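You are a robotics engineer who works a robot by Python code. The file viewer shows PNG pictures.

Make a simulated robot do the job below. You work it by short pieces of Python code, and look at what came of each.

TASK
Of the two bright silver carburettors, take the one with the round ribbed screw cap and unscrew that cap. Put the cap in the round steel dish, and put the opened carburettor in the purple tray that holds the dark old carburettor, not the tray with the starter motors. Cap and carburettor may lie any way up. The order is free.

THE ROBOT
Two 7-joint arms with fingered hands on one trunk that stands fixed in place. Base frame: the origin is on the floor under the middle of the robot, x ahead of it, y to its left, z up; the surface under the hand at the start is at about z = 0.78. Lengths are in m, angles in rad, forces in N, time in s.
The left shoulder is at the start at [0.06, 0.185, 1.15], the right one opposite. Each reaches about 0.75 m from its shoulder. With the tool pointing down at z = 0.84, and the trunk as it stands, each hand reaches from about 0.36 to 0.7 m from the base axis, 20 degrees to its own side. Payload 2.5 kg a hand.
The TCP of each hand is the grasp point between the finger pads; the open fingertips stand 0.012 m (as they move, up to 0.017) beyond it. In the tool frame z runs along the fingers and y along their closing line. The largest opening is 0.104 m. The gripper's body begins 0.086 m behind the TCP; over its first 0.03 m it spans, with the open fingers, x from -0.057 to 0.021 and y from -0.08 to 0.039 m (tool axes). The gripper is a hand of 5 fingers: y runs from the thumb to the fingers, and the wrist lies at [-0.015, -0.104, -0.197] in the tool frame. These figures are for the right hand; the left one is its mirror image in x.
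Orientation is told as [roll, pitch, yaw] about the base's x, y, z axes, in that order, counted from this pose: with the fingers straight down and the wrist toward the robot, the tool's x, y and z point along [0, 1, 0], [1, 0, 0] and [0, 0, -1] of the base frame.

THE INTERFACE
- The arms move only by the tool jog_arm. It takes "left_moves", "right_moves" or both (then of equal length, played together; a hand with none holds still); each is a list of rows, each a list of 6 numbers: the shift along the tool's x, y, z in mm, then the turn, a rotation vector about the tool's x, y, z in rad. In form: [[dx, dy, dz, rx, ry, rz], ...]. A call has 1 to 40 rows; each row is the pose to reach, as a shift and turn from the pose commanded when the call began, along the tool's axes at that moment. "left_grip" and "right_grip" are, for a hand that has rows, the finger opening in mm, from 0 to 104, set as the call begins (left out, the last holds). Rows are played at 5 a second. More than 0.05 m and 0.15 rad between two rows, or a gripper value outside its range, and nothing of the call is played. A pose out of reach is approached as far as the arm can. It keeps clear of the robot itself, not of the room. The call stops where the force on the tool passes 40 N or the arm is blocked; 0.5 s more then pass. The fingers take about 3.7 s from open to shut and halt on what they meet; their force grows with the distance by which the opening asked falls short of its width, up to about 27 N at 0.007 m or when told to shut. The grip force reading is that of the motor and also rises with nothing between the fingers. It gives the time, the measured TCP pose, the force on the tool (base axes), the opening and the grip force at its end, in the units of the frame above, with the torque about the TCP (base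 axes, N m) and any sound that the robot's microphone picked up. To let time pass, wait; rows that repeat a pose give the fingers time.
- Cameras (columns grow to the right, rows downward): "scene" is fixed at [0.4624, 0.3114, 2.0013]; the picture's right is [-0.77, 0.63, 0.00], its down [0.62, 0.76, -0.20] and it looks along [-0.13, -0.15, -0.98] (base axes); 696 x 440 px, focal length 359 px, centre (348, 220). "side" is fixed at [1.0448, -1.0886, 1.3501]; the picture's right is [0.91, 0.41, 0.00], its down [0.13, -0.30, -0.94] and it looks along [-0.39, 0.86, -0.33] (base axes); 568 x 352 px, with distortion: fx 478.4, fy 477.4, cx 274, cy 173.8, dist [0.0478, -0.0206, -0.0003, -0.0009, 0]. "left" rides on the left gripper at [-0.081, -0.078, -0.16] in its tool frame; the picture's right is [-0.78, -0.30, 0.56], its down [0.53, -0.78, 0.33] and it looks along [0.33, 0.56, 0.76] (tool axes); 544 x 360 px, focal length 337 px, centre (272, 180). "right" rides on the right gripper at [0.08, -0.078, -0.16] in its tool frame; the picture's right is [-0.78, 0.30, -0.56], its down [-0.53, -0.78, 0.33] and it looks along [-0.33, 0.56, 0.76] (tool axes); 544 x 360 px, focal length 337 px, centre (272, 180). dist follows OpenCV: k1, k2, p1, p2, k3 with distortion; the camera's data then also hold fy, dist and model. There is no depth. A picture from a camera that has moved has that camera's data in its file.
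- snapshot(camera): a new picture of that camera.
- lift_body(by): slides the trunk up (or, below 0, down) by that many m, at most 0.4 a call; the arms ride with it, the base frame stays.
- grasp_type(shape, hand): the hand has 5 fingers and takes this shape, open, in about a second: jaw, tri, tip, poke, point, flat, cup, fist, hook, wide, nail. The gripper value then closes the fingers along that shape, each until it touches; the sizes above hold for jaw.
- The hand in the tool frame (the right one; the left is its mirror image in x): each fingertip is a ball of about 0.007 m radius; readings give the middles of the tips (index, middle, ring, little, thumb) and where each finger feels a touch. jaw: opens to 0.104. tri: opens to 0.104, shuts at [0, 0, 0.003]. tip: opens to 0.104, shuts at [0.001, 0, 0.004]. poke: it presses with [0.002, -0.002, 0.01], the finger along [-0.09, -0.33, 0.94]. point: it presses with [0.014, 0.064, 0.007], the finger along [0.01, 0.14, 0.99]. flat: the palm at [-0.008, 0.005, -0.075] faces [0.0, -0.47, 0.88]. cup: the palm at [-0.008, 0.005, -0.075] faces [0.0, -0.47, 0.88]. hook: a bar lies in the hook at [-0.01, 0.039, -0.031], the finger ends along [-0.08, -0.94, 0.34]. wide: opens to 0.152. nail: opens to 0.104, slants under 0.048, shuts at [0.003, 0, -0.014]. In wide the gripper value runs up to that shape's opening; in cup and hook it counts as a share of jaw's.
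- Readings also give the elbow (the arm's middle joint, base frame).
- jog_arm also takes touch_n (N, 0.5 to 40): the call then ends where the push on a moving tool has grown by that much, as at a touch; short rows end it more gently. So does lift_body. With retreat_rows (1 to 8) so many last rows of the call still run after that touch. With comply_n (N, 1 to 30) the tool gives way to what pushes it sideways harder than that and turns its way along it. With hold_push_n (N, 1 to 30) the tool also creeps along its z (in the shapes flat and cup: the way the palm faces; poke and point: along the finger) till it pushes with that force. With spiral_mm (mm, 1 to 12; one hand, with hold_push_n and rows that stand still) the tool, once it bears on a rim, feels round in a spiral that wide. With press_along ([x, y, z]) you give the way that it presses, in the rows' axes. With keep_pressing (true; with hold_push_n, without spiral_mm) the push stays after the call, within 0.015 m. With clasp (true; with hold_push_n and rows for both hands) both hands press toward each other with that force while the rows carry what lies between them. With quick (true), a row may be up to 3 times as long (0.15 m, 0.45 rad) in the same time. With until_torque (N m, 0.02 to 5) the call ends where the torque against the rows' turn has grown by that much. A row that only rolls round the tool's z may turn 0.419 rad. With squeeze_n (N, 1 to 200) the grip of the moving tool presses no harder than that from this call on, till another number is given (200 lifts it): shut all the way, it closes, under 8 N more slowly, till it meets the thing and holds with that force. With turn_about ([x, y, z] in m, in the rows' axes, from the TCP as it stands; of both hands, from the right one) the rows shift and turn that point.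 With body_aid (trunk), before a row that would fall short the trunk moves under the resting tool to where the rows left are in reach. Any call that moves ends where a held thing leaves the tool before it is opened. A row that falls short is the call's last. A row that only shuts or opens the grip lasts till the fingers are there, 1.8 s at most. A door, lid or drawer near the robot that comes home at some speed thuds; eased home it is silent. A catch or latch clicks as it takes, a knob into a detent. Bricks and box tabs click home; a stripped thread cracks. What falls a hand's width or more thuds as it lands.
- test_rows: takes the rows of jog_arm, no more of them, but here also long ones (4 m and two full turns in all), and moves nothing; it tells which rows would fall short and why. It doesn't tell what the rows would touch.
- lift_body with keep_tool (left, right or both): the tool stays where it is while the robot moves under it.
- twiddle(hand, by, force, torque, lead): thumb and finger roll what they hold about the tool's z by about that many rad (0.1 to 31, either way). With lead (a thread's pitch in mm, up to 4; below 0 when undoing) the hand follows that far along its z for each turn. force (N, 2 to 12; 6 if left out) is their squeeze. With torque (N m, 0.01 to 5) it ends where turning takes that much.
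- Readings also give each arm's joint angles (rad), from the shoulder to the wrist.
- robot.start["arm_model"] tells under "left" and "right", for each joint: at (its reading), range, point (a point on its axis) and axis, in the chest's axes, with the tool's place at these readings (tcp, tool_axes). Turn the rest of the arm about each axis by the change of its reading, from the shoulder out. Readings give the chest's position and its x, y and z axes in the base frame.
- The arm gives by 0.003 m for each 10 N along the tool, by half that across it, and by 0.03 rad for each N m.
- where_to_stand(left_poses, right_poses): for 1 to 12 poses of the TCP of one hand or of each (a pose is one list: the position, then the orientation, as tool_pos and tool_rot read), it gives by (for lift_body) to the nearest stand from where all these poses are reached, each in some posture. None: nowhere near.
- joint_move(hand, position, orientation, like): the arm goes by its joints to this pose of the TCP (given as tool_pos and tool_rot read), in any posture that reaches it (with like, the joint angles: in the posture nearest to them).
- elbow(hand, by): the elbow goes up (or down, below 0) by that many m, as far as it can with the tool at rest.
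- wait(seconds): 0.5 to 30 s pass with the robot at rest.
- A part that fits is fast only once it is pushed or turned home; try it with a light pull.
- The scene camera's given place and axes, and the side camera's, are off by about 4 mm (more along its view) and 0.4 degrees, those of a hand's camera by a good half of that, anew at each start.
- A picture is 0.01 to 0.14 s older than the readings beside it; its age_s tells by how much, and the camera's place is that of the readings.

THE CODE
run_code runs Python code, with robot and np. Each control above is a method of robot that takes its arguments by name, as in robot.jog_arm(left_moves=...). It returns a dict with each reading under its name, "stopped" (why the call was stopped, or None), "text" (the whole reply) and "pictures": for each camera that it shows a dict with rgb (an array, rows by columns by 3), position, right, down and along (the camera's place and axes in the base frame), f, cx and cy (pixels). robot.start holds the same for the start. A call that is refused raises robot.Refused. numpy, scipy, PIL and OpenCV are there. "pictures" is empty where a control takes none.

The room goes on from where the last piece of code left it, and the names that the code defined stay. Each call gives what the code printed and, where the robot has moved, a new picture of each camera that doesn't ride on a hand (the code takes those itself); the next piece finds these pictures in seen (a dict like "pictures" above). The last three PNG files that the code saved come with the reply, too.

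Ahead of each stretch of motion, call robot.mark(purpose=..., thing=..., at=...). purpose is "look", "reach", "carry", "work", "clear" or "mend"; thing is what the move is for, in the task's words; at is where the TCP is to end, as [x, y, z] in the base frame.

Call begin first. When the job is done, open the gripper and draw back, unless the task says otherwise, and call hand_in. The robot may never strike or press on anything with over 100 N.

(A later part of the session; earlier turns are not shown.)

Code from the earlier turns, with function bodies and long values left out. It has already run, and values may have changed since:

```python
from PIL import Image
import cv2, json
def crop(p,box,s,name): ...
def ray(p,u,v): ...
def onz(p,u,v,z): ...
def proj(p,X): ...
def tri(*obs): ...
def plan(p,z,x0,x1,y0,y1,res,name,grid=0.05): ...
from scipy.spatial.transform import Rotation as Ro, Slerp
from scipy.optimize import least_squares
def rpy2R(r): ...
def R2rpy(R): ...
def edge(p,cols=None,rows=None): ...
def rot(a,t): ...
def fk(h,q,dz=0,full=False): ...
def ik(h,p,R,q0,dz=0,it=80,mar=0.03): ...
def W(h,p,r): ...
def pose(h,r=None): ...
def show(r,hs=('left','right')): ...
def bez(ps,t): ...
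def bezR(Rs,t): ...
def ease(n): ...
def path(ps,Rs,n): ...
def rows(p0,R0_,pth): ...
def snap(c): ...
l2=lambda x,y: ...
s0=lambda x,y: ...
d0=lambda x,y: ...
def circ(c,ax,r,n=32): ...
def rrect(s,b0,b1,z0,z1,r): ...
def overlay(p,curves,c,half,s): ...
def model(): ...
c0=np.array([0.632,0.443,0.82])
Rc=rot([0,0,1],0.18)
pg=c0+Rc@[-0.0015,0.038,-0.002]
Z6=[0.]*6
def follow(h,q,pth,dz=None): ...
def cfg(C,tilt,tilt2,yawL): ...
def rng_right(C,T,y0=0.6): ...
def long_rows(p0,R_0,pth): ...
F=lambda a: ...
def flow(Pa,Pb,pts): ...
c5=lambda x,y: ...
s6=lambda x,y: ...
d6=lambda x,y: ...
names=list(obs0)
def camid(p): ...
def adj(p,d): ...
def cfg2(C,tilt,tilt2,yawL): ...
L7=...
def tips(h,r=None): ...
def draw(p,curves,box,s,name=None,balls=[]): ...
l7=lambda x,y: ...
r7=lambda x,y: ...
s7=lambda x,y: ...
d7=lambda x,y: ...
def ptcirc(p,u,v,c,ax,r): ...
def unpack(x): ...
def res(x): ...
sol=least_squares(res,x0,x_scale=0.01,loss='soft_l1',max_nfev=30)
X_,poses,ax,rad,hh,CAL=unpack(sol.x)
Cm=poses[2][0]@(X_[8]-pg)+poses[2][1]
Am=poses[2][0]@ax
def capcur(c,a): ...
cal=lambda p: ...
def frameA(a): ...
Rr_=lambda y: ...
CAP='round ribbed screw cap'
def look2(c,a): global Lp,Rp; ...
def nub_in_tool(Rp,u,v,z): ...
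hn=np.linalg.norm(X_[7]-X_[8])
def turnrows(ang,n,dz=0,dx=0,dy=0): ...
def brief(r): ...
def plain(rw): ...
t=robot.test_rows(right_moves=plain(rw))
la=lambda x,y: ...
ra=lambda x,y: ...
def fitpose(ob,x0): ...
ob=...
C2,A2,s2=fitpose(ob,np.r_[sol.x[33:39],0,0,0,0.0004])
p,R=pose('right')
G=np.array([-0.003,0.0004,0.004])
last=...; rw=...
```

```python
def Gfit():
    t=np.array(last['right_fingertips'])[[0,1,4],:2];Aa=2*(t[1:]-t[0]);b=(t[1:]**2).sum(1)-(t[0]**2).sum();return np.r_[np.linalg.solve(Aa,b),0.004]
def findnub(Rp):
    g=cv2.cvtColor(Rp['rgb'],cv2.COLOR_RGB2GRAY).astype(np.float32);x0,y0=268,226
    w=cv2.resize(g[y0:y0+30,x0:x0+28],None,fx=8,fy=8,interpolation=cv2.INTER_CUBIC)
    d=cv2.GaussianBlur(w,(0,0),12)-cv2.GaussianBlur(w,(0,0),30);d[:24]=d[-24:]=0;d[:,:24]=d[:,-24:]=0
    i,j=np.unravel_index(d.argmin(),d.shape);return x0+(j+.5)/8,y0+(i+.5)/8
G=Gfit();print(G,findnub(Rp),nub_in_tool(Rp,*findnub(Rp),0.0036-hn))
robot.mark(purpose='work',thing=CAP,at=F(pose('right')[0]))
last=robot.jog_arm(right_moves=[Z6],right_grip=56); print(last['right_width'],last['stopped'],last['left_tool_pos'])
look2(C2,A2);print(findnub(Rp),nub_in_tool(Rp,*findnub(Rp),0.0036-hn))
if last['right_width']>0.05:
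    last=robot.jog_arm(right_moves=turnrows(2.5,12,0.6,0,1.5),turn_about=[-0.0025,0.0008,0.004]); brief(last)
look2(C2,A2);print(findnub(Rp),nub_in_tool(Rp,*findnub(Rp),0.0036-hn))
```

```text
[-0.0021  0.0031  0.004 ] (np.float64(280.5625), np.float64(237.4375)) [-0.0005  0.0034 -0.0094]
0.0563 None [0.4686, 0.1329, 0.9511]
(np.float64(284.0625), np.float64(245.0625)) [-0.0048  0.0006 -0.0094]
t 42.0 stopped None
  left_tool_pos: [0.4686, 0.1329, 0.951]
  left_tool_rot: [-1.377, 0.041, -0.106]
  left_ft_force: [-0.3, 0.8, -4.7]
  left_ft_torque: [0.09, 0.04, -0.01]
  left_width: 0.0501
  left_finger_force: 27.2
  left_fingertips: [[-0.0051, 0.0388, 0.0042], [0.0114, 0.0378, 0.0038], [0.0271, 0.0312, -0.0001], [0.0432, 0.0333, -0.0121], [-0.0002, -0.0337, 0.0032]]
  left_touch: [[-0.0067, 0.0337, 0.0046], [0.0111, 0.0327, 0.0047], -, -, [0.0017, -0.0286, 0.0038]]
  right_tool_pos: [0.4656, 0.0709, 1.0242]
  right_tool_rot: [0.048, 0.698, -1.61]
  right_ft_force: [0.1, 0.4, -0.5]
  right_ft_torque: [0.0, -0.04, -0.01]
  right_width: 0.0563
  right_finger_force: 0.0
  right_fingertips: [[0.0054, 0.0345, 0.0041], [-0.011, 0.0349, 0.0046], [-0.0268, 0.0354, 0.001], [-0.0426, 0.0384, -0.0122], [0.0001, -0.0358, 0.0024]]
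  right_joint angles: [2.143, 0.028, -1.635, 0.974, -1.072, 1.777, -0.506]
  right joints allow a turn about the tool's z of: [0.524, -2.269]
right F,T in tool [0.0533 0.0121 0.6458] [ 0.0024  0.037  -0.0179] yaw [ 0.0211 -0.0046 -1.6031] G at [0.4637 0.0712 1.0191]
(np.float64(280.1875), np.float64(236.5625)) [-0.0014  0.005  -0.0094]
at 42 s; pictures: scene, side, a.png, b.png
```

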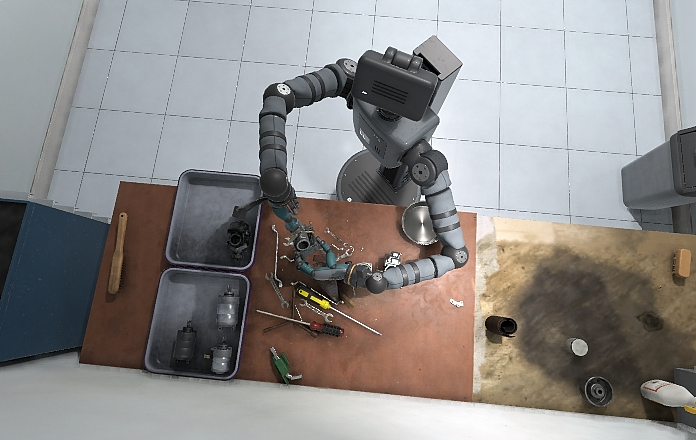

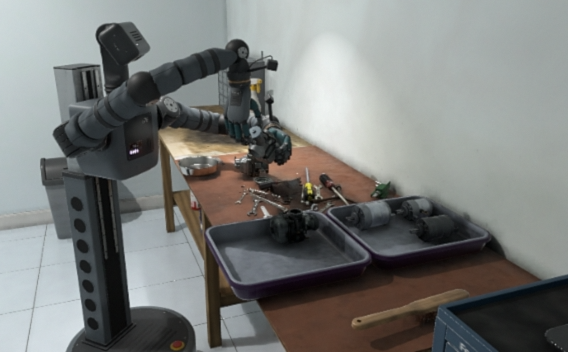

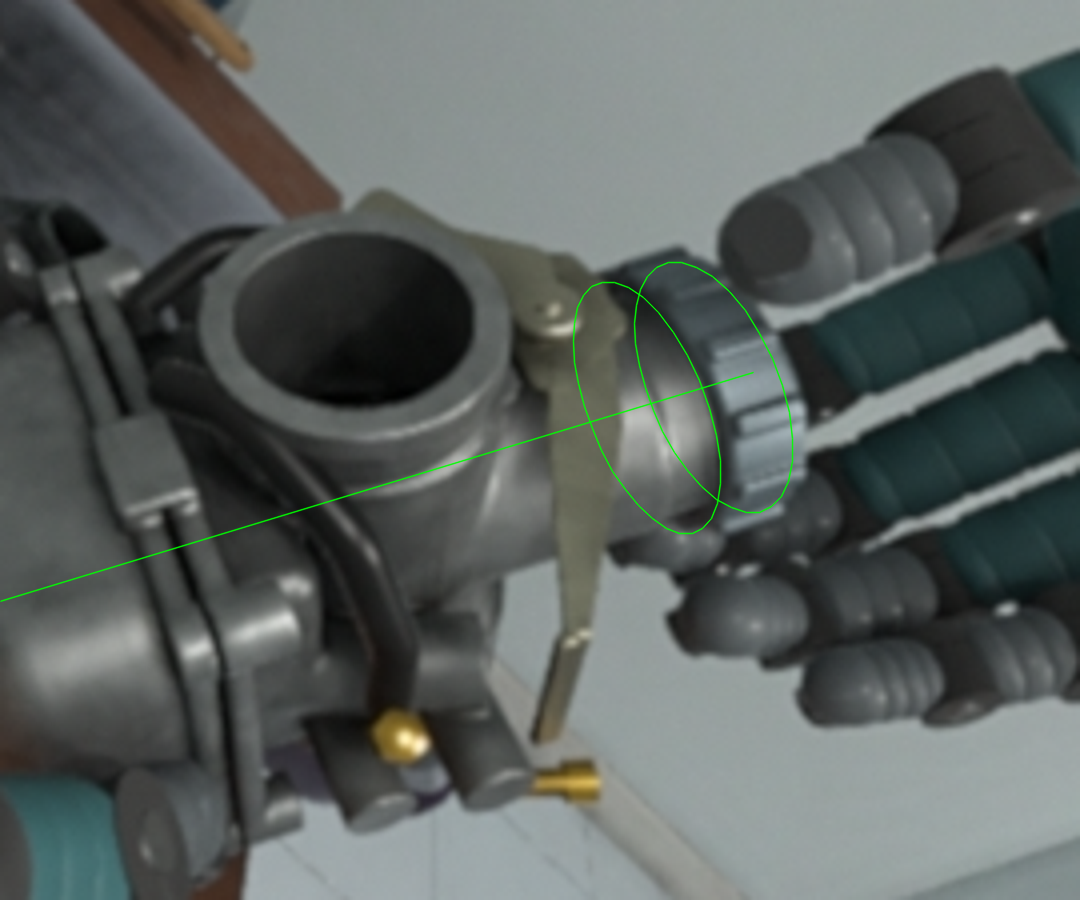

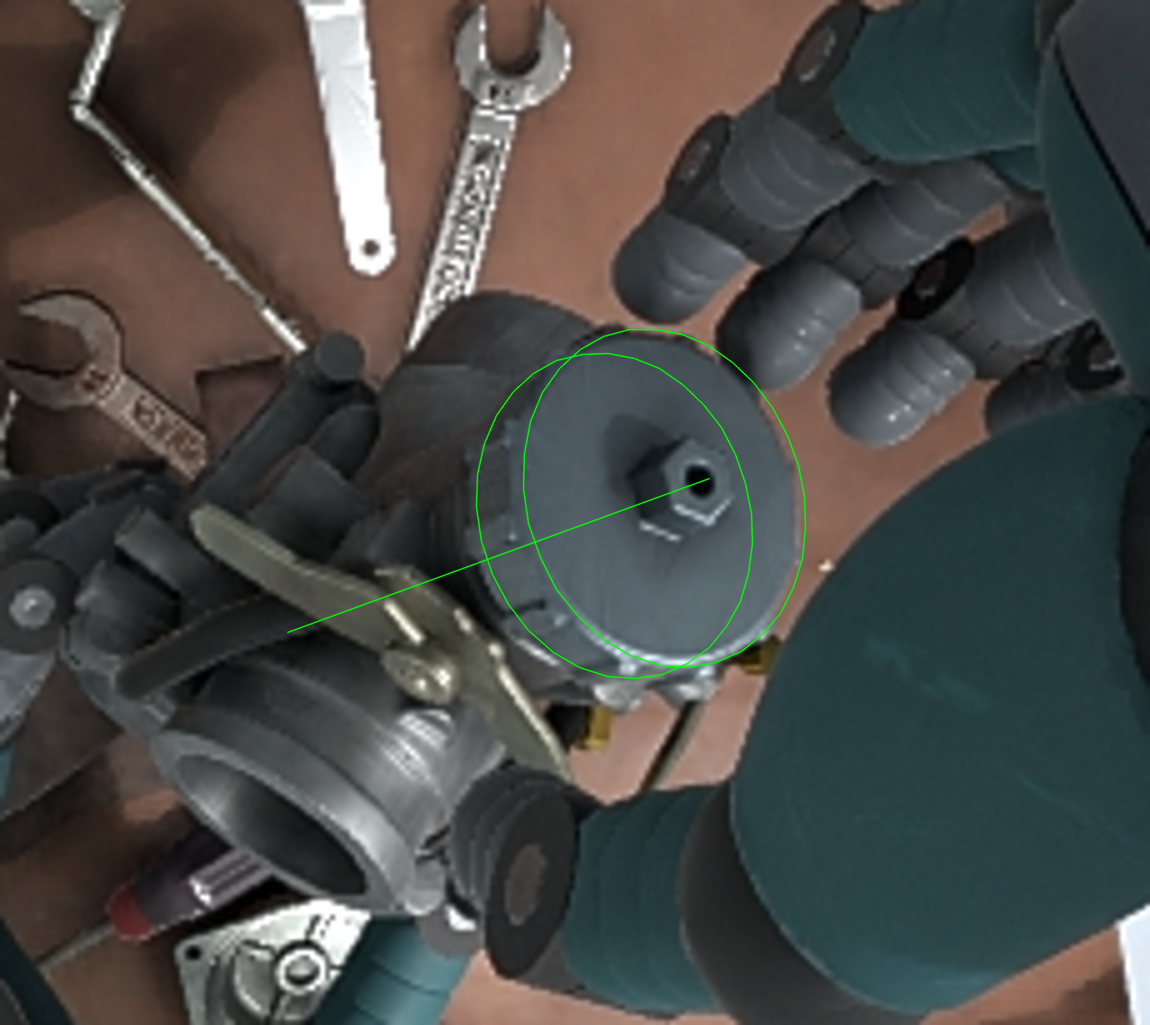

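```python
ob={'bore':[la(354,320),ra(272,820)],'pivot':[la(549,307),ra(420,678)],'ltip':[la(576,638)],'brass2':[la(402,735)],'btip':[la(599,780)],'boss1':[la(378,813)],'boss2':[la(498,788)],'nub':[ra(700,481)]}
C2,A2,s2=fitpose(ob,np.r_[sol.x[33:39],0,0,0,0.0008]);print(C2,A2,s2.x[6:],np.sqrt(np.mean(s2.fun**2)))
p,R=pose('right');cin=R.T@(C2-p);print('cap in tool',cin,R.T@A2)
G0=np.array([-0.0022,0.0008,0.0036])
def stroke(d,pull=1.0):
    global last,G
    robot.mark(purpose='work',thing=CAP,at=F(pose('right')[0]))
    last=robot.jog_arm(right_moves=[F(d)+[0,0,0]]*5,right_grip=22)
    G=Gfit();print('grip',last['stopped'],last['right_width'],last['right_finger_force'],G,last.get('right_mean force'),last['right_fingertips'])
    if last['right_finger_force']>10 and last['right_width']>0.026 and np.linalg.norm(G[:2]-G0[:2])<0.004:
        rw=turnrows(-2.5,14,-0.5); rw+= [[0,0,-0.5-pull,0,0,-2.5]]*2
        last=robot.jog_arm(right_moves=rw,turn_about=F(G),until_torque=0.5); brief(last)
    look2(C2,A2)
d=1000*(cin-G0);print(d)
if np.abs(d).max()<6: stroke(d)
```

```text
[0.4642 0.0689 1.018 ] [-0.0578 -0.6403  0.766 ] [-0.0005 -0.0003  0.0002  0.0007] 0.6893015414394728
cap in tool [-0.0015  0.0056  0.0034] [ 0.0153 -0.0004 -0.9999]
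[ 0.6753  4.7594 -0.1845]
grip None 0.0282 27.2 [-0.0019  0.0017  0.004 ] [0.23, 0.43, 0.14] [[0.0075, 0.0238, 0.0037], [-0.0117, 0.0236, 0.0034], [-0.0266, 0.0164, 0.0007], [-0.0433, 0.0188, -0.0115], [0.0006, -0.0221, 0.0022]]
t 47.1 stopped None
  left_tool_pos: [0.4686, 0.1319, 0.9501]
  left_tool_rot: [-1.376, 0.04, -0.103]
  left_ft_force: [-0.4, -2.5, -4.8]
  left_ft_torque: [0.07, 0.02, 0.01]
  left_width: 0.0504
  left_finger_force: 27.4
  left_fingertips: [[-0.0061, 0.0374, 0.0052], [0.0118, 0.037, 0.0042], [0.0271, 0.0312, -0.0001], [0.0432, 0.0333, -0.0121], [-0.0002, -0.0337, 0.0032]]
  left_touch: [[-0.0066, 0.0342, 0.0038], [0.0108, 0.0329, 0.0041], -, -, [0.0011, -0.0286, 0.004]]
  right_tool_pos: [0.4614, 0.0645, 1.0201]
  right_tool_rot: [0.44, -0.569, 0.749]
  right_ft_force: [0.7, 1.2, -0.7]
  right_ft_torque: [0.17, -0.08, -0.09]
  right_width: 0.0277
  right_finger_force: 21.2
  right_fingertips: [[0.0078, 0.0226, 0.0041], [-0.0117, 0.0236, 0.0034], [-0.0266, 0.0164, 0.0007], [-0.0425, 0.0182, -0.012], [-0.0018, -0.0232, 0.0031]]
  right_touch: [[0.0051, 0.0187, 0.0038], [-0.0093, 0.0187, 0.0041], -, -, [-0.0005, -0.0195, 0.0028]]
  right_joint angles: [1.834, 0.74, -1.573, 1.854, -1.375, 0.401, -2.717]
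  right joints allow a turn about the tool's z of: [0.0, 0.0]
right F,T in tool [-0.1924  0.7431  1.3531] [-0.2061  0.0105  0.0285] yaw [ 0.0097 -0.0166  0.9016] G at [0.4642 0.0671 1.0173]
at 47 s; pictures: scene, side, a.png, b.png
```

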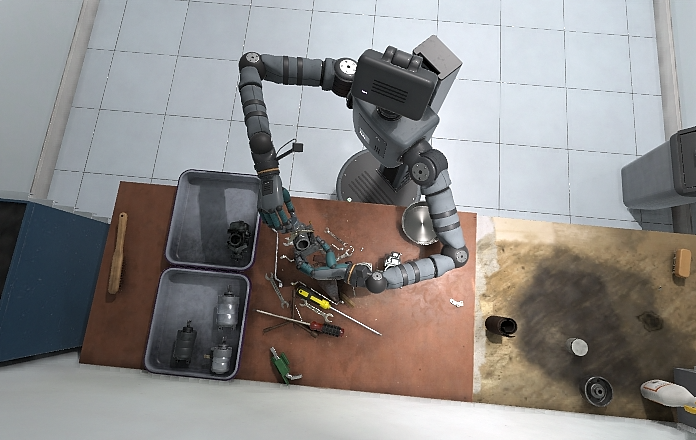

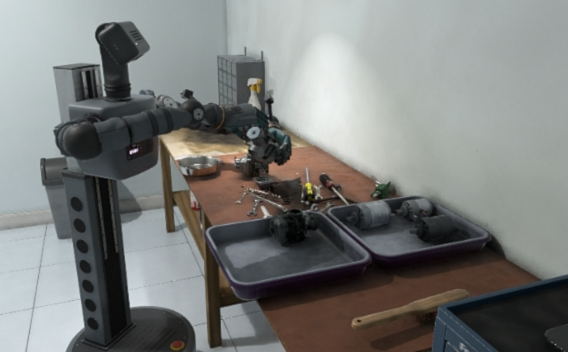

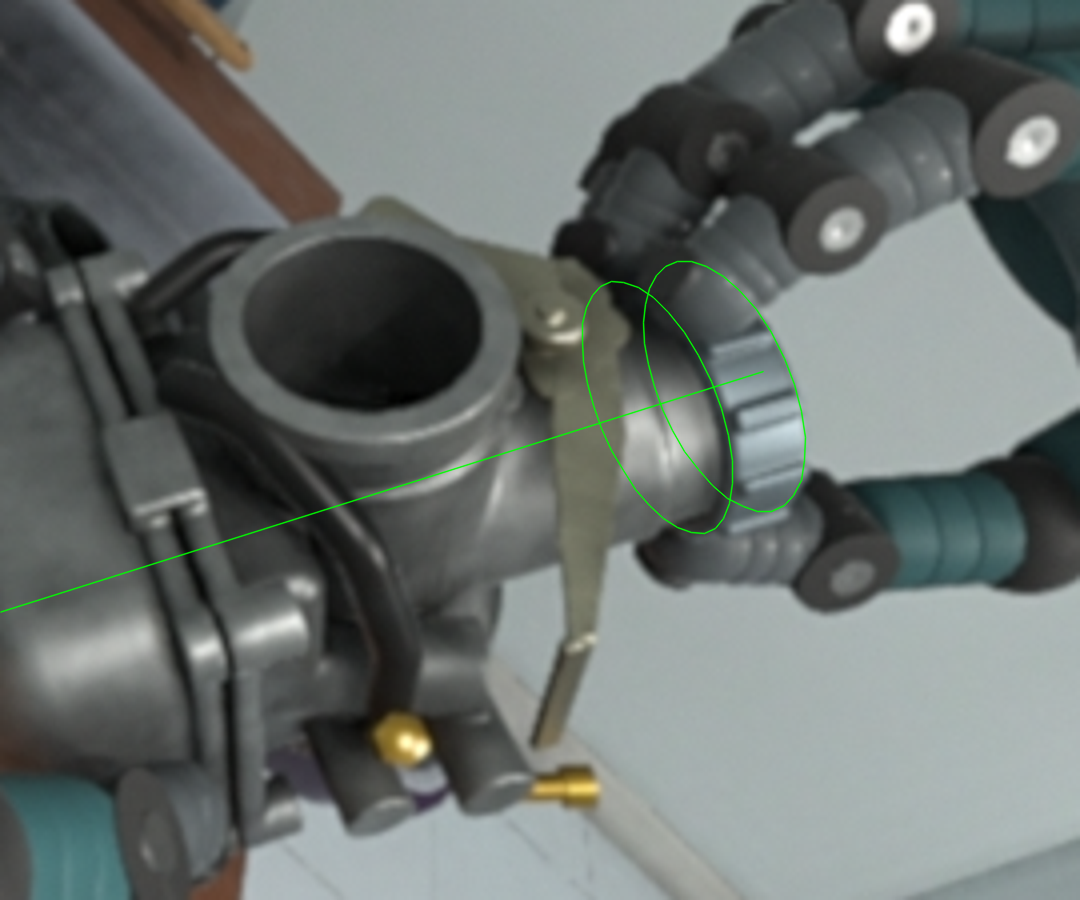

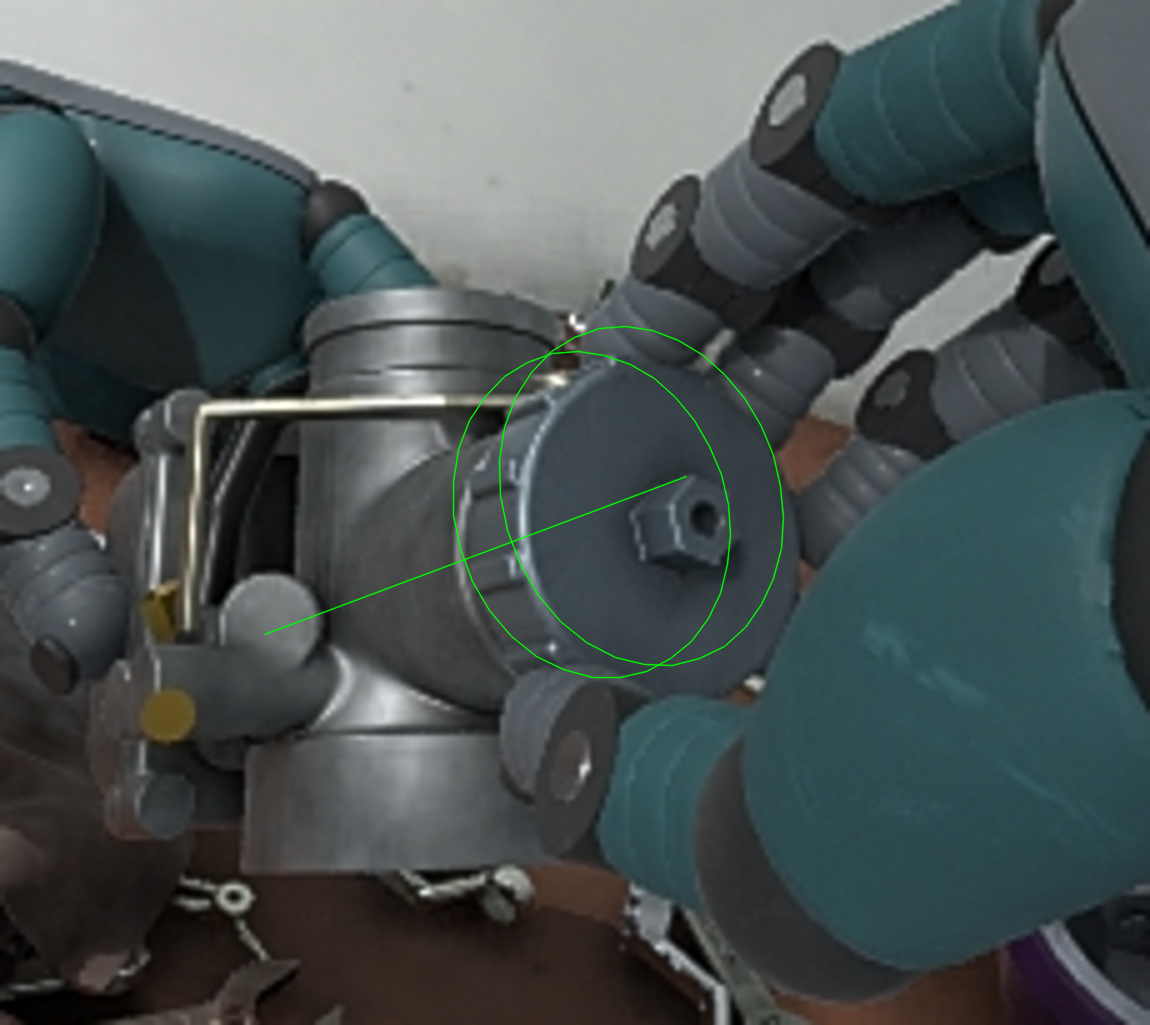

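```python
def gripinfo(s):
    Rm=Ro.from_rotvec(s.x[3:6]).as_matrix()
    tl=tips('left')-s.x[6:9];print('left tips in carb frame (b,s,z)\n',((tl-s.x[:3])@Rm+pg-c0)@Rc)
ob={'bore':[la(364,325)],'pivot':[la(556,316)],'ltip':[la(581,645),ra(202,409)],'brass2':[la(404,737)],'btip':[la(599,787),ra(167,715)],'boss1':[la(378,817)],'boss2':[la(498,793)],'nub':[ra(704,514)]}
gripinfo(s2)
C3,A3,s3=fitpose(ob,np.r_[sol.x[33:39],0,0,0,0.0011]);print(C3,A3,s3.x[6:],np.sqrt(np.mean(s3.fun**2)));gripinfo(s3)
p,R=pose('right');print('cap in tool',R.T@(C3-p),R.T@A3)
Image.fromarray(np.hstack([draw(L7,[],(390,150,470,245),8),draw(Lp,[],(390,150,470,245),8)])).save('a.png')
Image.fromarray(np.vstack([draw(L7,[],(160,125,470,360),3),draw(Lp,[],(160,125,470,360),3)])).save('b.png')
```

```text
left tips in carb frame (b,s,z)
 [[ 0.0366  0.0315  0.0038]
 [ 0.037   0.0475 -0.0042]
 [ 0.0315  0.0628 -0.0089]
 [ 0.0329  0.0828 -0.0063]
 [-0.0337  0.0361 -0.0076]]
[0.4651 0.0651 1.0161] [-0.0653 -0.6623  0.7464] [-0.0006  0.0003  0.0003  0.001 ] 0.6383228683503074
left tips in carb frame (b,s,z)
 [[ 0.0348  0.0322  0.0045]
 [ 0.0352  0.048  -0.004 ]
 [ 0.0297  0.0631 -0.0092]
 [ 0.0311  0.0832 -0.0072]
 [-0.0355  0.0365 -0.0071]]
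cap in tool [-0.004   0.0005  0.0037] [-0.0164 -0.0181 -0.9997]
at 47 s; pictures: a.png, b.png
```

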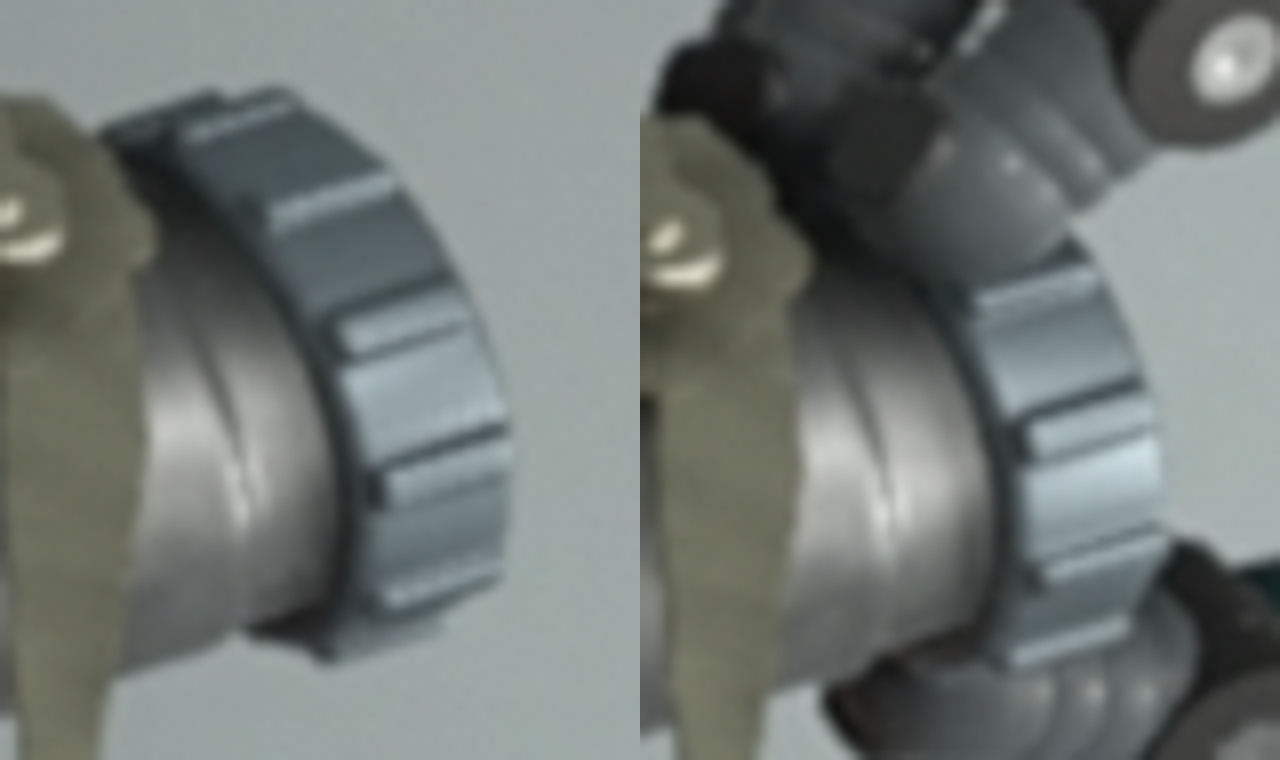

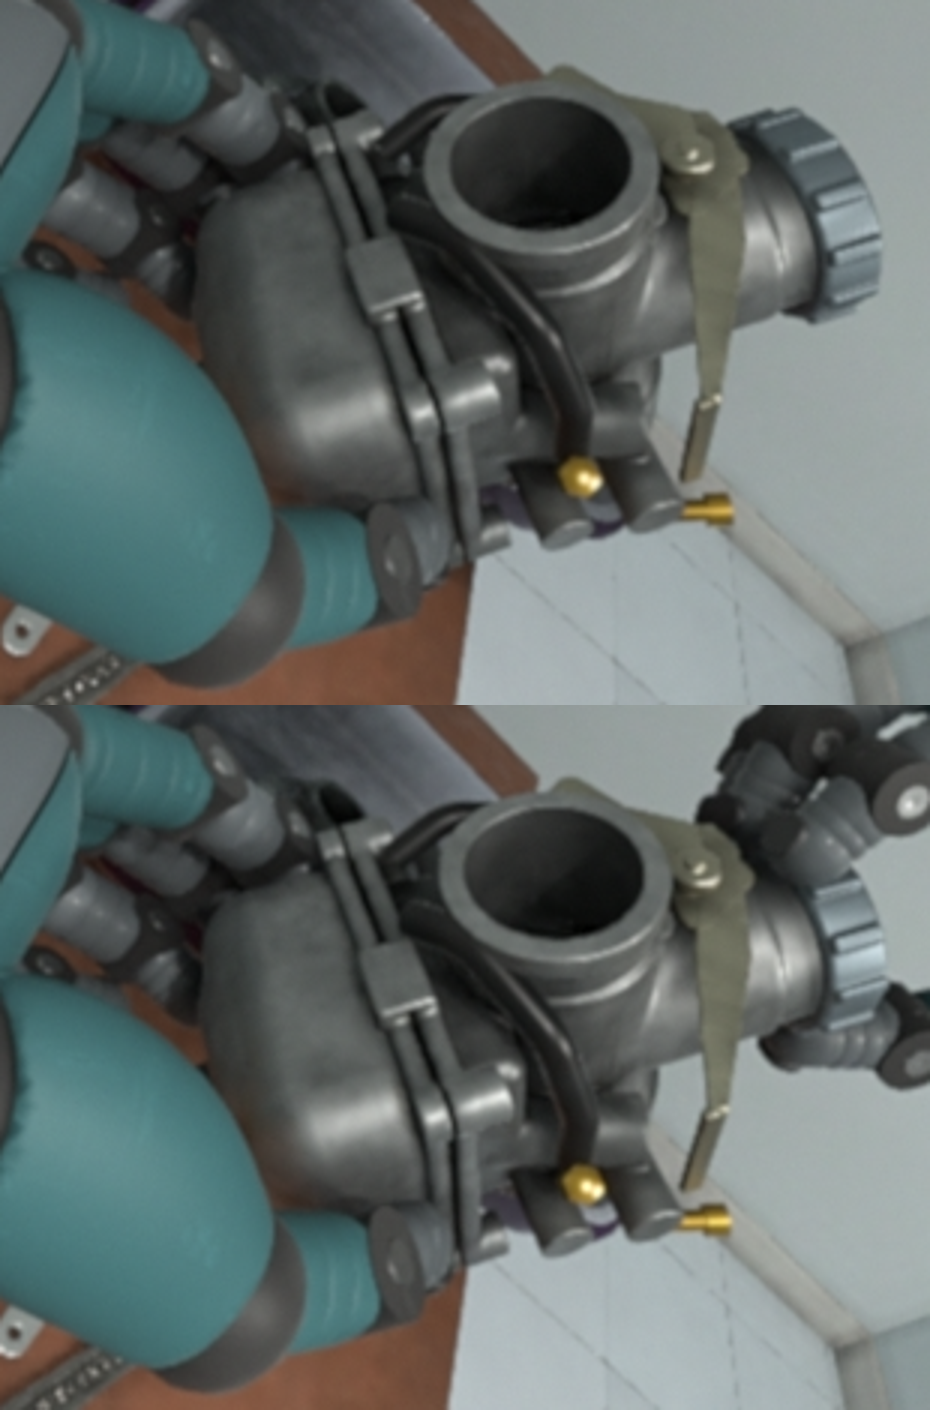

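```python
def swingback():
    global last
    robot.mark(purpose='work',thing=CAP,at=F(pose('right')[0]))
    last=robot.jog_arm(right_moves=[Z6],right_grip=55); print(last['right_width'],last['stopped'],last['left_tool_pos'])
    look2(C2,A2);nb=nub_in_tool(Rp,*findnub(Rp),0.0042-hn);print('after opening',findnub(Rp),nb)
    g=np.r_[nb[:2],0.004]
    if last['right_width']>0.05 and np.linalg.norm(g[:2]-G0[:2])<0.005:
        rw=[]
        for t in ease(12):
            a=2.5*t;Rz=rot([0,0,1],a);gt=g+(G0-g)*min(1,2*t);rw.append(F(np.r_[1000*(g-Rz@gt),0,0,a]))
        Gp=np.r_[G0[:2],0.004]
        rw=[F(np.r_[np.array(r[:3])-1000*(Gp-rot([0,0,1],r[5])@Gp),r[3:]]) for r in rw]
        last=robot.jog_arm(right_moves=rw,turn_about=F(Gp)); brief(last)
        look2(C2,A2);print(findnub(Rp),nub_in_tool(Rp,*findnub(Rp),0.0036-hn))
C2,A2=C3,A3
swingback()
```

```text
0.0541 None [0.4695, 0.1341, 0.9514]
after opening (np.float64(279.5625), np.float64(245.1875)) [-0.0038 -0.002  -0.0088]
t 51.3 stopped None
  left_tool_pos: [0.4694, 0.1341, 0.9514]
  left_tool_rot: [-1.374, 0.04, -0.104]
  left_ft_force: [0.4, 0.6, -5.0]
  left_ft_torque: [0.08, 0.0, 0.02]
  left_width: 0.0506
  left_finger_force: 27.2
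  left_fingertips: [[-0.0047, 0.0385, 0.0042], [0.0118, 0.037, 0.0042], [0.0271, 0.0312, -0.0001], [0.0432, 0.0333, -0.0121], [0.0007, -0.0344, 0.0032]]
  left_touch: [[-0.0065, 0.0339, 0.0041], [0.0115, 0.0327, 0.0035], -, -, [0.0003, -0.03, 0.0036]]
  right_tool_pos: [0.466, 0.0607, 1.0179]
  right_tool_rot: [0.042, 0.693, -1.606]
  right_ft_force: [-0.7, 0.3, -0.3]
  right_ft_torque: [-0.01, 0.02, 0.0]
  right_width: 0.0545
  right_finger_force: 0.1
  right_fingertips: [[0.0064, 0.0354, 0.004], [-0.0113, 0.0351, 0.0038], [-0.0272, 0.036, -0.0001], [-0.0424, 0.0382, -0.012], [0.0006, -0.0362, 0.0031]]
  right_joint angles: [2.161, 0.065, -1.693, 1.026, -1.026, 1.742, -0.52]
  right joints allow a turn about the tool's z of: [0.524, -2.269]
right F,T in tool [-0.7266 -0.02    0.3764] [-0.0112 -0.0151  0.0121] yaw [ 0.0106 -0.0015 -1.5998] G at [0.4643 0.062  1.0137]
(np.float64(274.8125), np.float64(246.1875)) [-0.0003 -0.0036 -0.0094]
at 51 s; pictures: scene, side, a.png, b.png
```

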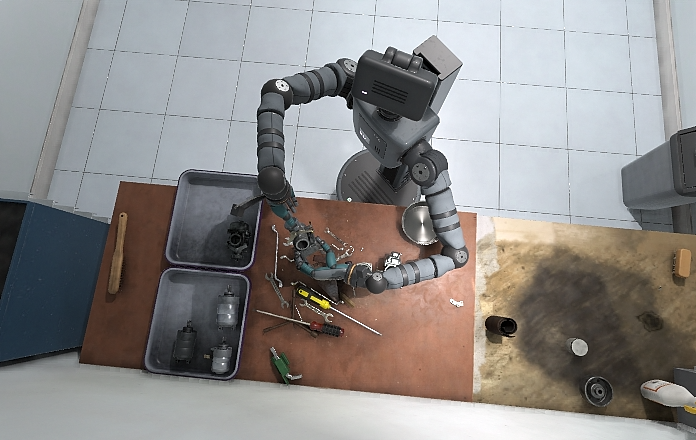

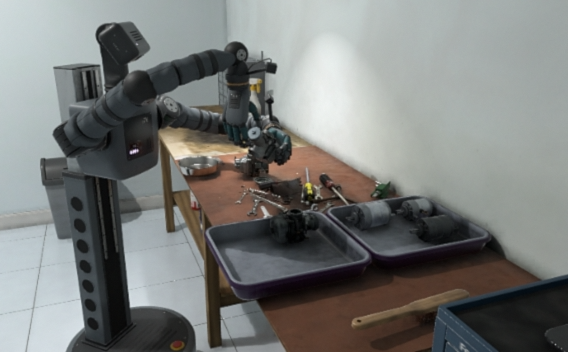

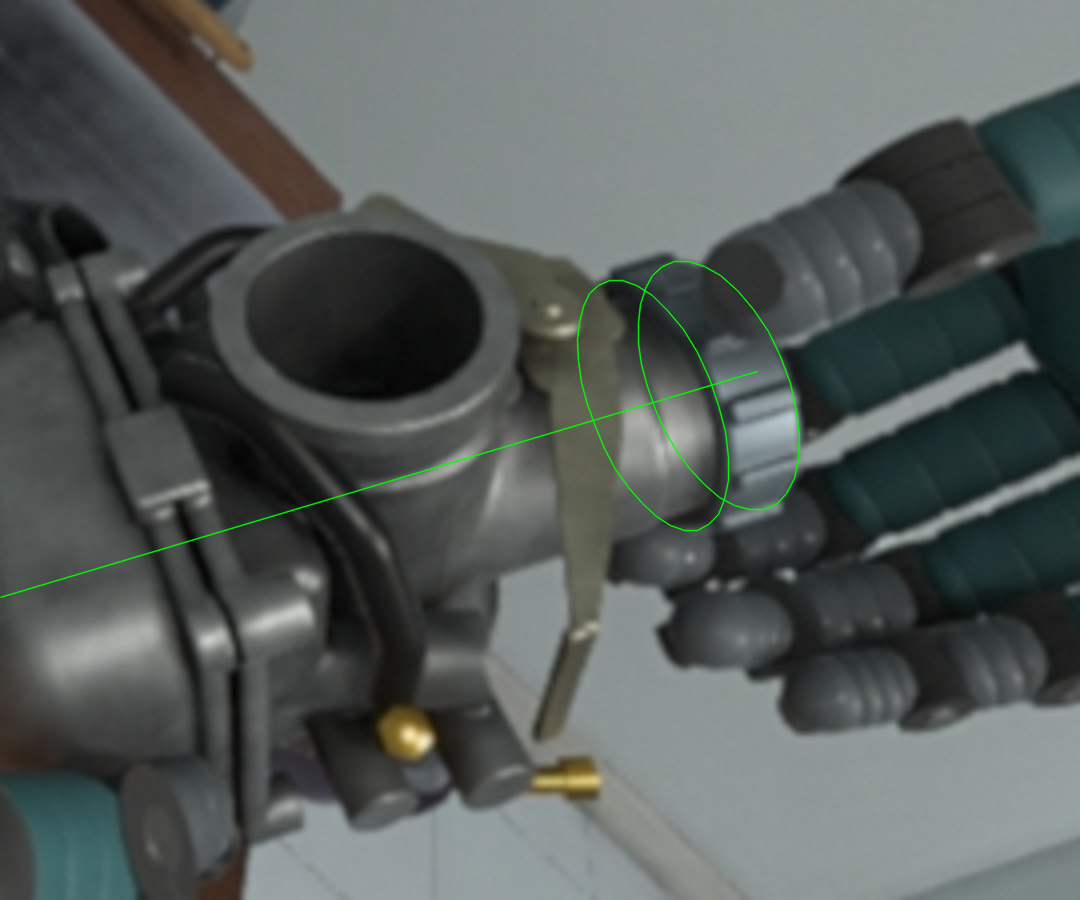

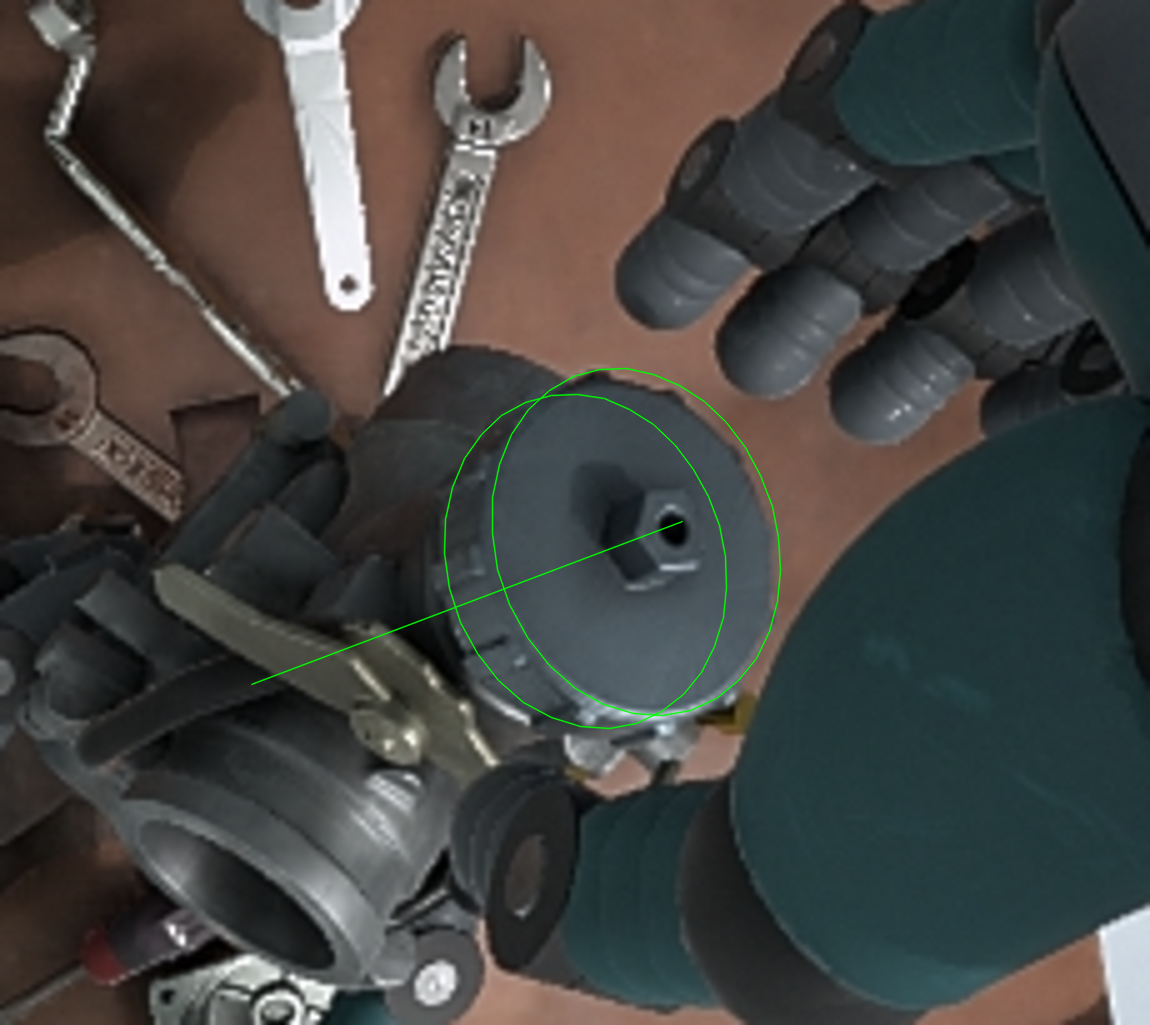

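```python
ob={'bore':[la(365,316),ra(236,893)],'pivot':[la(553,308),ra(387,735)],'ltip':[la(585,630)],'brass2':[la(408,730)],'btip':[la(600,778)],'boss1':[la(380,808)],'boss2':[la(499,785)],'nub':[ra(674,528)]}
C2,A2,s2=fitpose(ob,np.r_[sol.x[33:39],0,0,0,0.0011]);print(C2,A2,s2.x[6:],np.sqrt(np.mean(s2.fun**2)));gripinfo(s2)
p,R=pose('right');cin=R.T@(C2-p);ain=R.T@A2;print('cap in tool',cin,ain)
def stroke(d,ain,pull=1.2,up=1.2):
    global last,G
    robot.mark(purpose='work',thing=CAP,at=F(pose('right')[0]))
    rv=0.7*np.cross([0,0,1.],-ain)
    last=robot.jog_arm(right_moves=[F(d)+F(rv)]*5,right_grip=22)
    G=Gfit();print('grip',last['stopped'],last['right_width'],last['right_finger_force'],G,last.get('right_mean force'),last['right_fingertips'])
    if last['right_finger_force']>10 and last['right_width']>0.026 and np.linalg.norm(G[:2]-G0[:2])<0.004:
        G=G+[-0.0005,-0.0005,0]
        u=up*pose('right')[1].T@np.array([0,.75,.66])
        rw=turnrows(-2.5,14,-0.3,u[0],u[1]); rw+= [[float(u[0]),float(u[1]),-0.3-pull,0,0,-2.5]]*3
        last=robot.jog_arm(right_moves=rw,turn_about=F(G),until_torque=0.5); brief(last)
    look2(C2,A2)
d=1000*(cin-G0);print(d)
if np.abs(d).max()<6: stroke(d,ain)
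```

```text
[0.4656 0.0659 1.0167] [-0.0515 -0.6703  0.7403] [ 0.0002 -0.0004 -0.0002  0.001 ] 0.8691797697122784
left tips in carb frame (b,s,z)
 [[ 0.0362  0.0339  0.0063]
 [ 0.0358  0.0479 -0.0025]
 [ 0.0306  0.0631 -0.0077]
 [ 0.0322  0.0831 -0.0058]
 [-0.0357  0.0383 -0.0059]]
cap in tool [-0.0008 -0.0032  0.0042] [ 0.0141  0.0438 -0.9989]
[ 1.4414 -3.9936  0.6118]
grip None 0.0282 18.1 [-0.0037  0.0011  0.004 ] [0.05, -0.36, -0.01] [[0.0074, 0.0233, 0.0042], [-0.012, 0.0245, 0.0048], [-0.0269, 0.0151, 0.0008], [-0.0415, 0.0187, -0.0118], [-0.0006, -0.0236, 0.0028]]
t 56.2 stopped None
  left_tool_pos: [0.4692, 0.1338, 0.9518]
  left_tool_rot: [-1.376, 0.036, -0.107]
  left_ft_force: [-0.3, -0.2, -3.2]
  left_mean force: [-1.17, -0.73, -3.18]
  left_ft_torque: [0.04, -0.09, -0.05]
  left_width: 0.0503
  left_finger_force: 26.8
  left_fingertips: [[-0.0057, 0.038, 0.0037], [0.0109, 0.0369, 0.0041], [0.0271, 0.0312, -0.0001], [0.0432, 0.0333, -0.0121], [-0.0001, -0.0338, 0.0023]]
  left_touch: [[-0.0069, 0.034, 0.004], [0.0111, 0.0333, 0.0035], -, -, [-0.0002, -0.0288, 0.0047]]
  right_tool_pos: [0.459, 0.0639, 1.0229]
  right_tool_rot: [0.471, -0.585, 0.733]
  right_ft_force: [1.2, 0.5, -1.4]
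  right_mean force: [1.42, 0.8, -1.08]
  right_ft_torque: [-0.03, 0.05, -0.03]
  right_width: 0.0291
  right_finger_force: 19.2
  right_fingertips: [[0.0067, 0.0214, 0.0041], [-0.0117, 0.0238, 0.004], [-0.0269, 0.0151, 0.0008], [-0.0415, 0.0187, -0.0118], [-0.0009, -0.0239, 0.0033]]
  right_touch: [[0.0048, 0.0175, 0.004], [-0.0095, 0.0193, 0.0039], -, -, [-0.0016, -0.0186, 0.0028]]
  right_joint angles: [1.859, 0.747, -1.609, 1.862, -1.339, 0.351, -2.726]
  right joints allow a turn about the tool's z of: [0.0, 0.0]
right F,T in tool [-1.2213  0.2493  1.4478] [ 0.0369 -0.0073  0.0537] yaw [ 0.0396 -0.0254  0.8966] G at [0.4629 0.0648 1.0186]
at 56 s; pictures: scene, side, a.png, b.png
```

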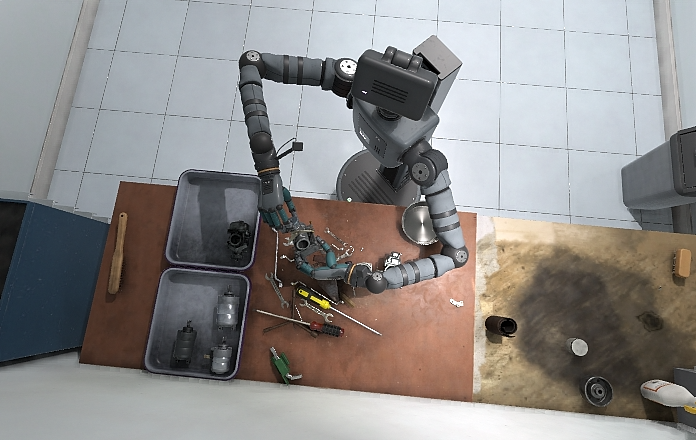

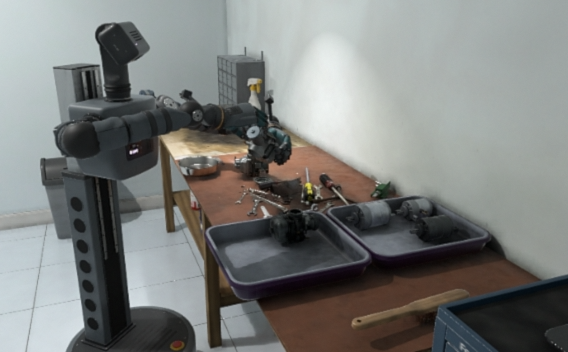

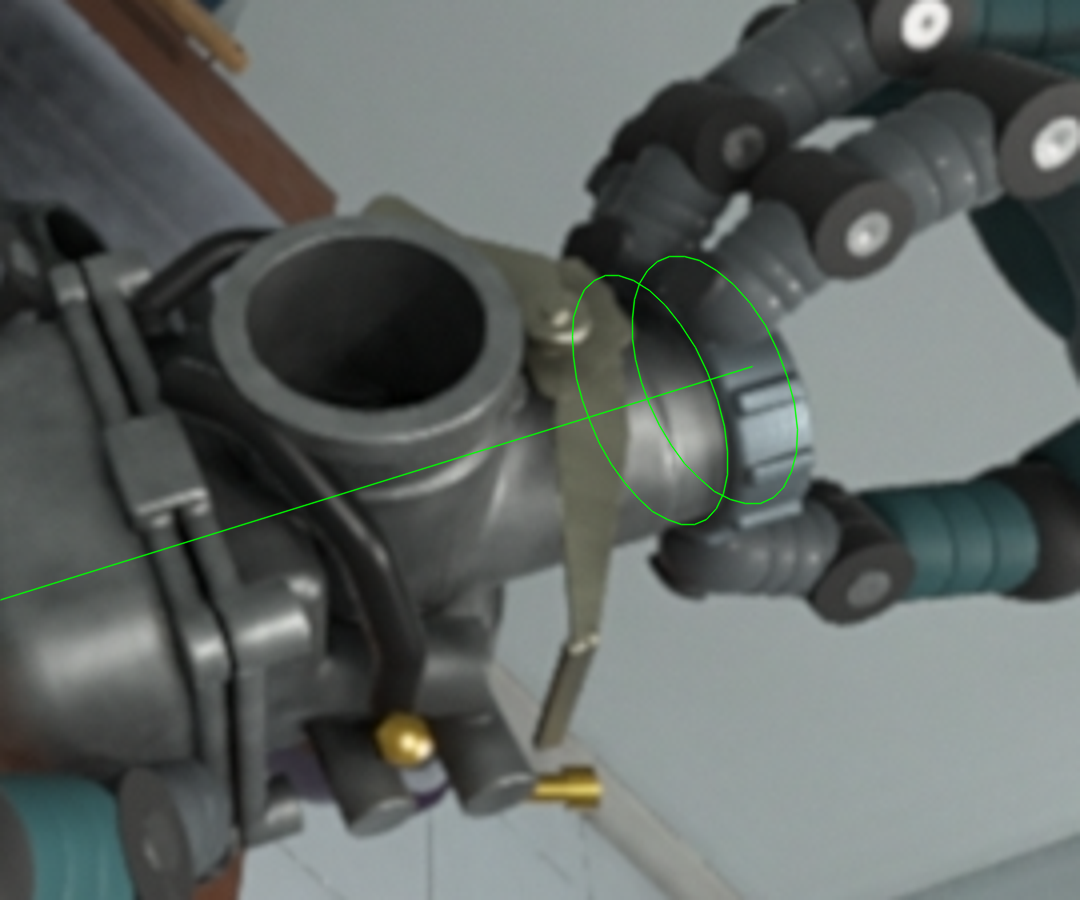

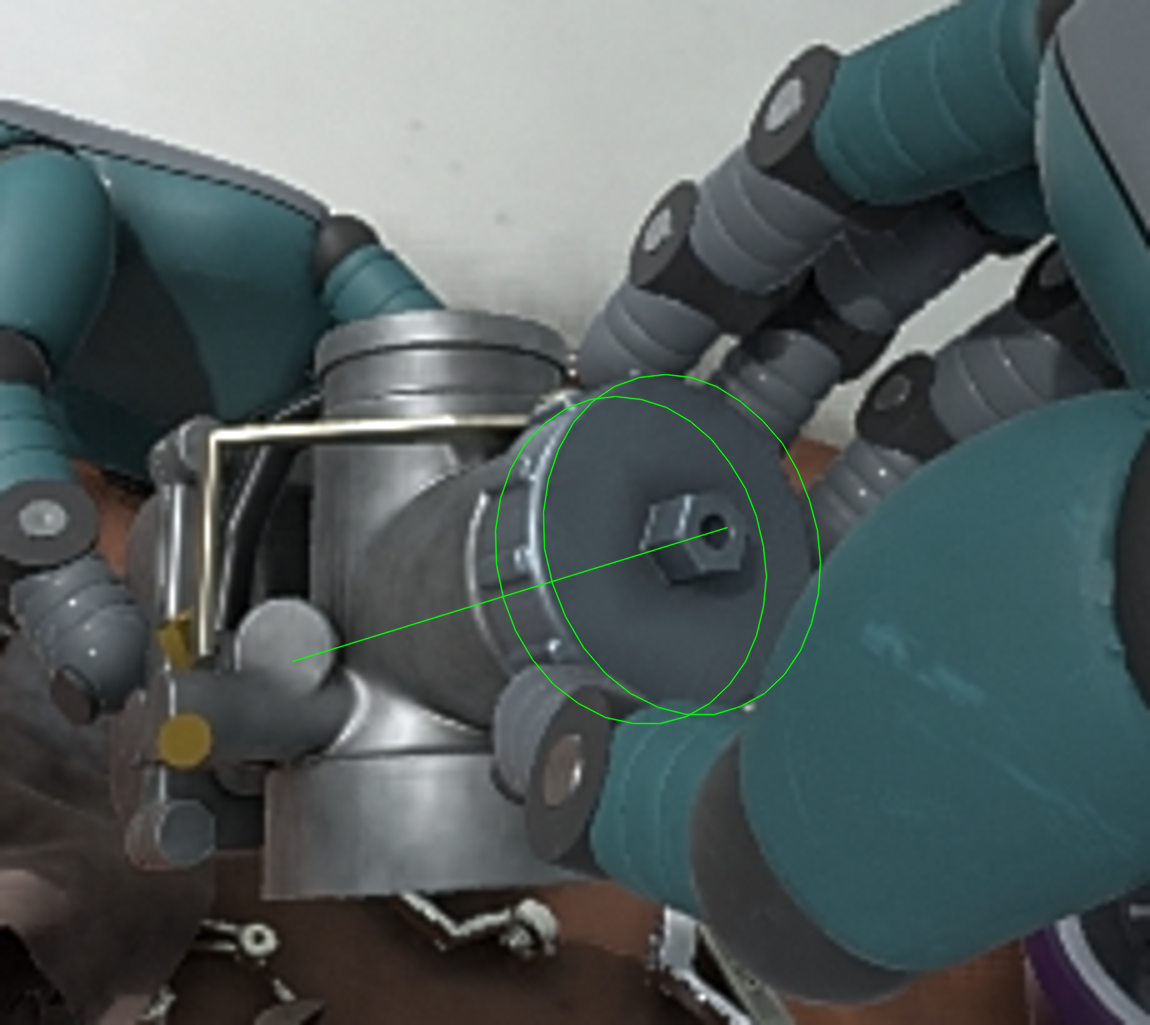

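```python
Lb=Lp
last=robot.jog_arm(right_moves=[[-0.6,0,-2.0,0,0,0]]*3); brief(last)
print('axial',np.array(last['right_mean force'])@A2,(np.array(last['left_mean force'])+[0,0,4.2])@A2)
look2(C2,A2)
Image.fromarray(np.hstack([draw(Lb,[],(390,150,470,245),8),draw(Lp,[],(390,150,470,245),8)])).save('c.png')
```

```text
t 57.3 stopped None
  left_tool_pos: [0.4683, 0.1318, 0.9511]
  left_tool_rot: [-1.376, 0.036, -0.107]
  left_ft_force: [-1.1, -1.5, -2.2]
  left_mean force: [-1.63, -1.91, -2.05]
  left_ft_torque: [0.03, -0.11, -0.09]
  left_width: 0.0503
  left_finger_force: 27.7
  left_fingertips: [[-0.0057, 0.038, 0.0037], [0.0109, 0.0369, 0.0041], [0.0271, 0.0312, -0.0001], [0.0432, 0.0333, -0.0121], [-0.0003, -0.0334, 0.0031]]
  left_touch: [[-0.0066, 0.0332, 0.0046], [0.0111, 0.0337, 0.0043], -, -, [-0.0013, -0.0291, 0.0045]]
  right_tool_pos: [0.4596, 0.0645, 1.0232]
  right_tool_rot: [0.471, -0.586, 0.734]
  right_ft_force: [1.1, 2.4, -3.2]
  right_mean force: [1.67, 1.81, -2.19]
  right_ft_torque: [0.0, -0.04, 0.04]
  right_width: 0.0264
  right_finger_force: 24.8
  right_fingertips: [[0.0067, 0.0214, 0.0041], [-0.0105, 0.0232, 0.0051], [-0.0269, 0.0151, 0.0008], [-0.0415, 0.0187, -0.0118], [0.0003, -0.023, 0.0038]]
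  right_touch: [[0.005, 0.0181, 0.0036], [-0.0102, 0.0203, 0.0051], -, -, [-0.0011, -0.0175, 0.0026]]
  right_joint angles: [1.855, 0.749, -1.602, 1.862, -1.33, 0.356, -2.737]
  right joints allow a turn about the tool's z of: [0.0, 0.0]
right F,T in tool [-0.8869  0.2502  4.0449] [-0.0046 -0.0002 -0.0564] yaw [ 0.0404 -0.0257  0.8978] G at [0.4635 0.0654 1.0189]
axial -2.9204893567267973 2.9558487287356026
at 57 s; pictures: scene, side, a.png, b.png, c.png
```

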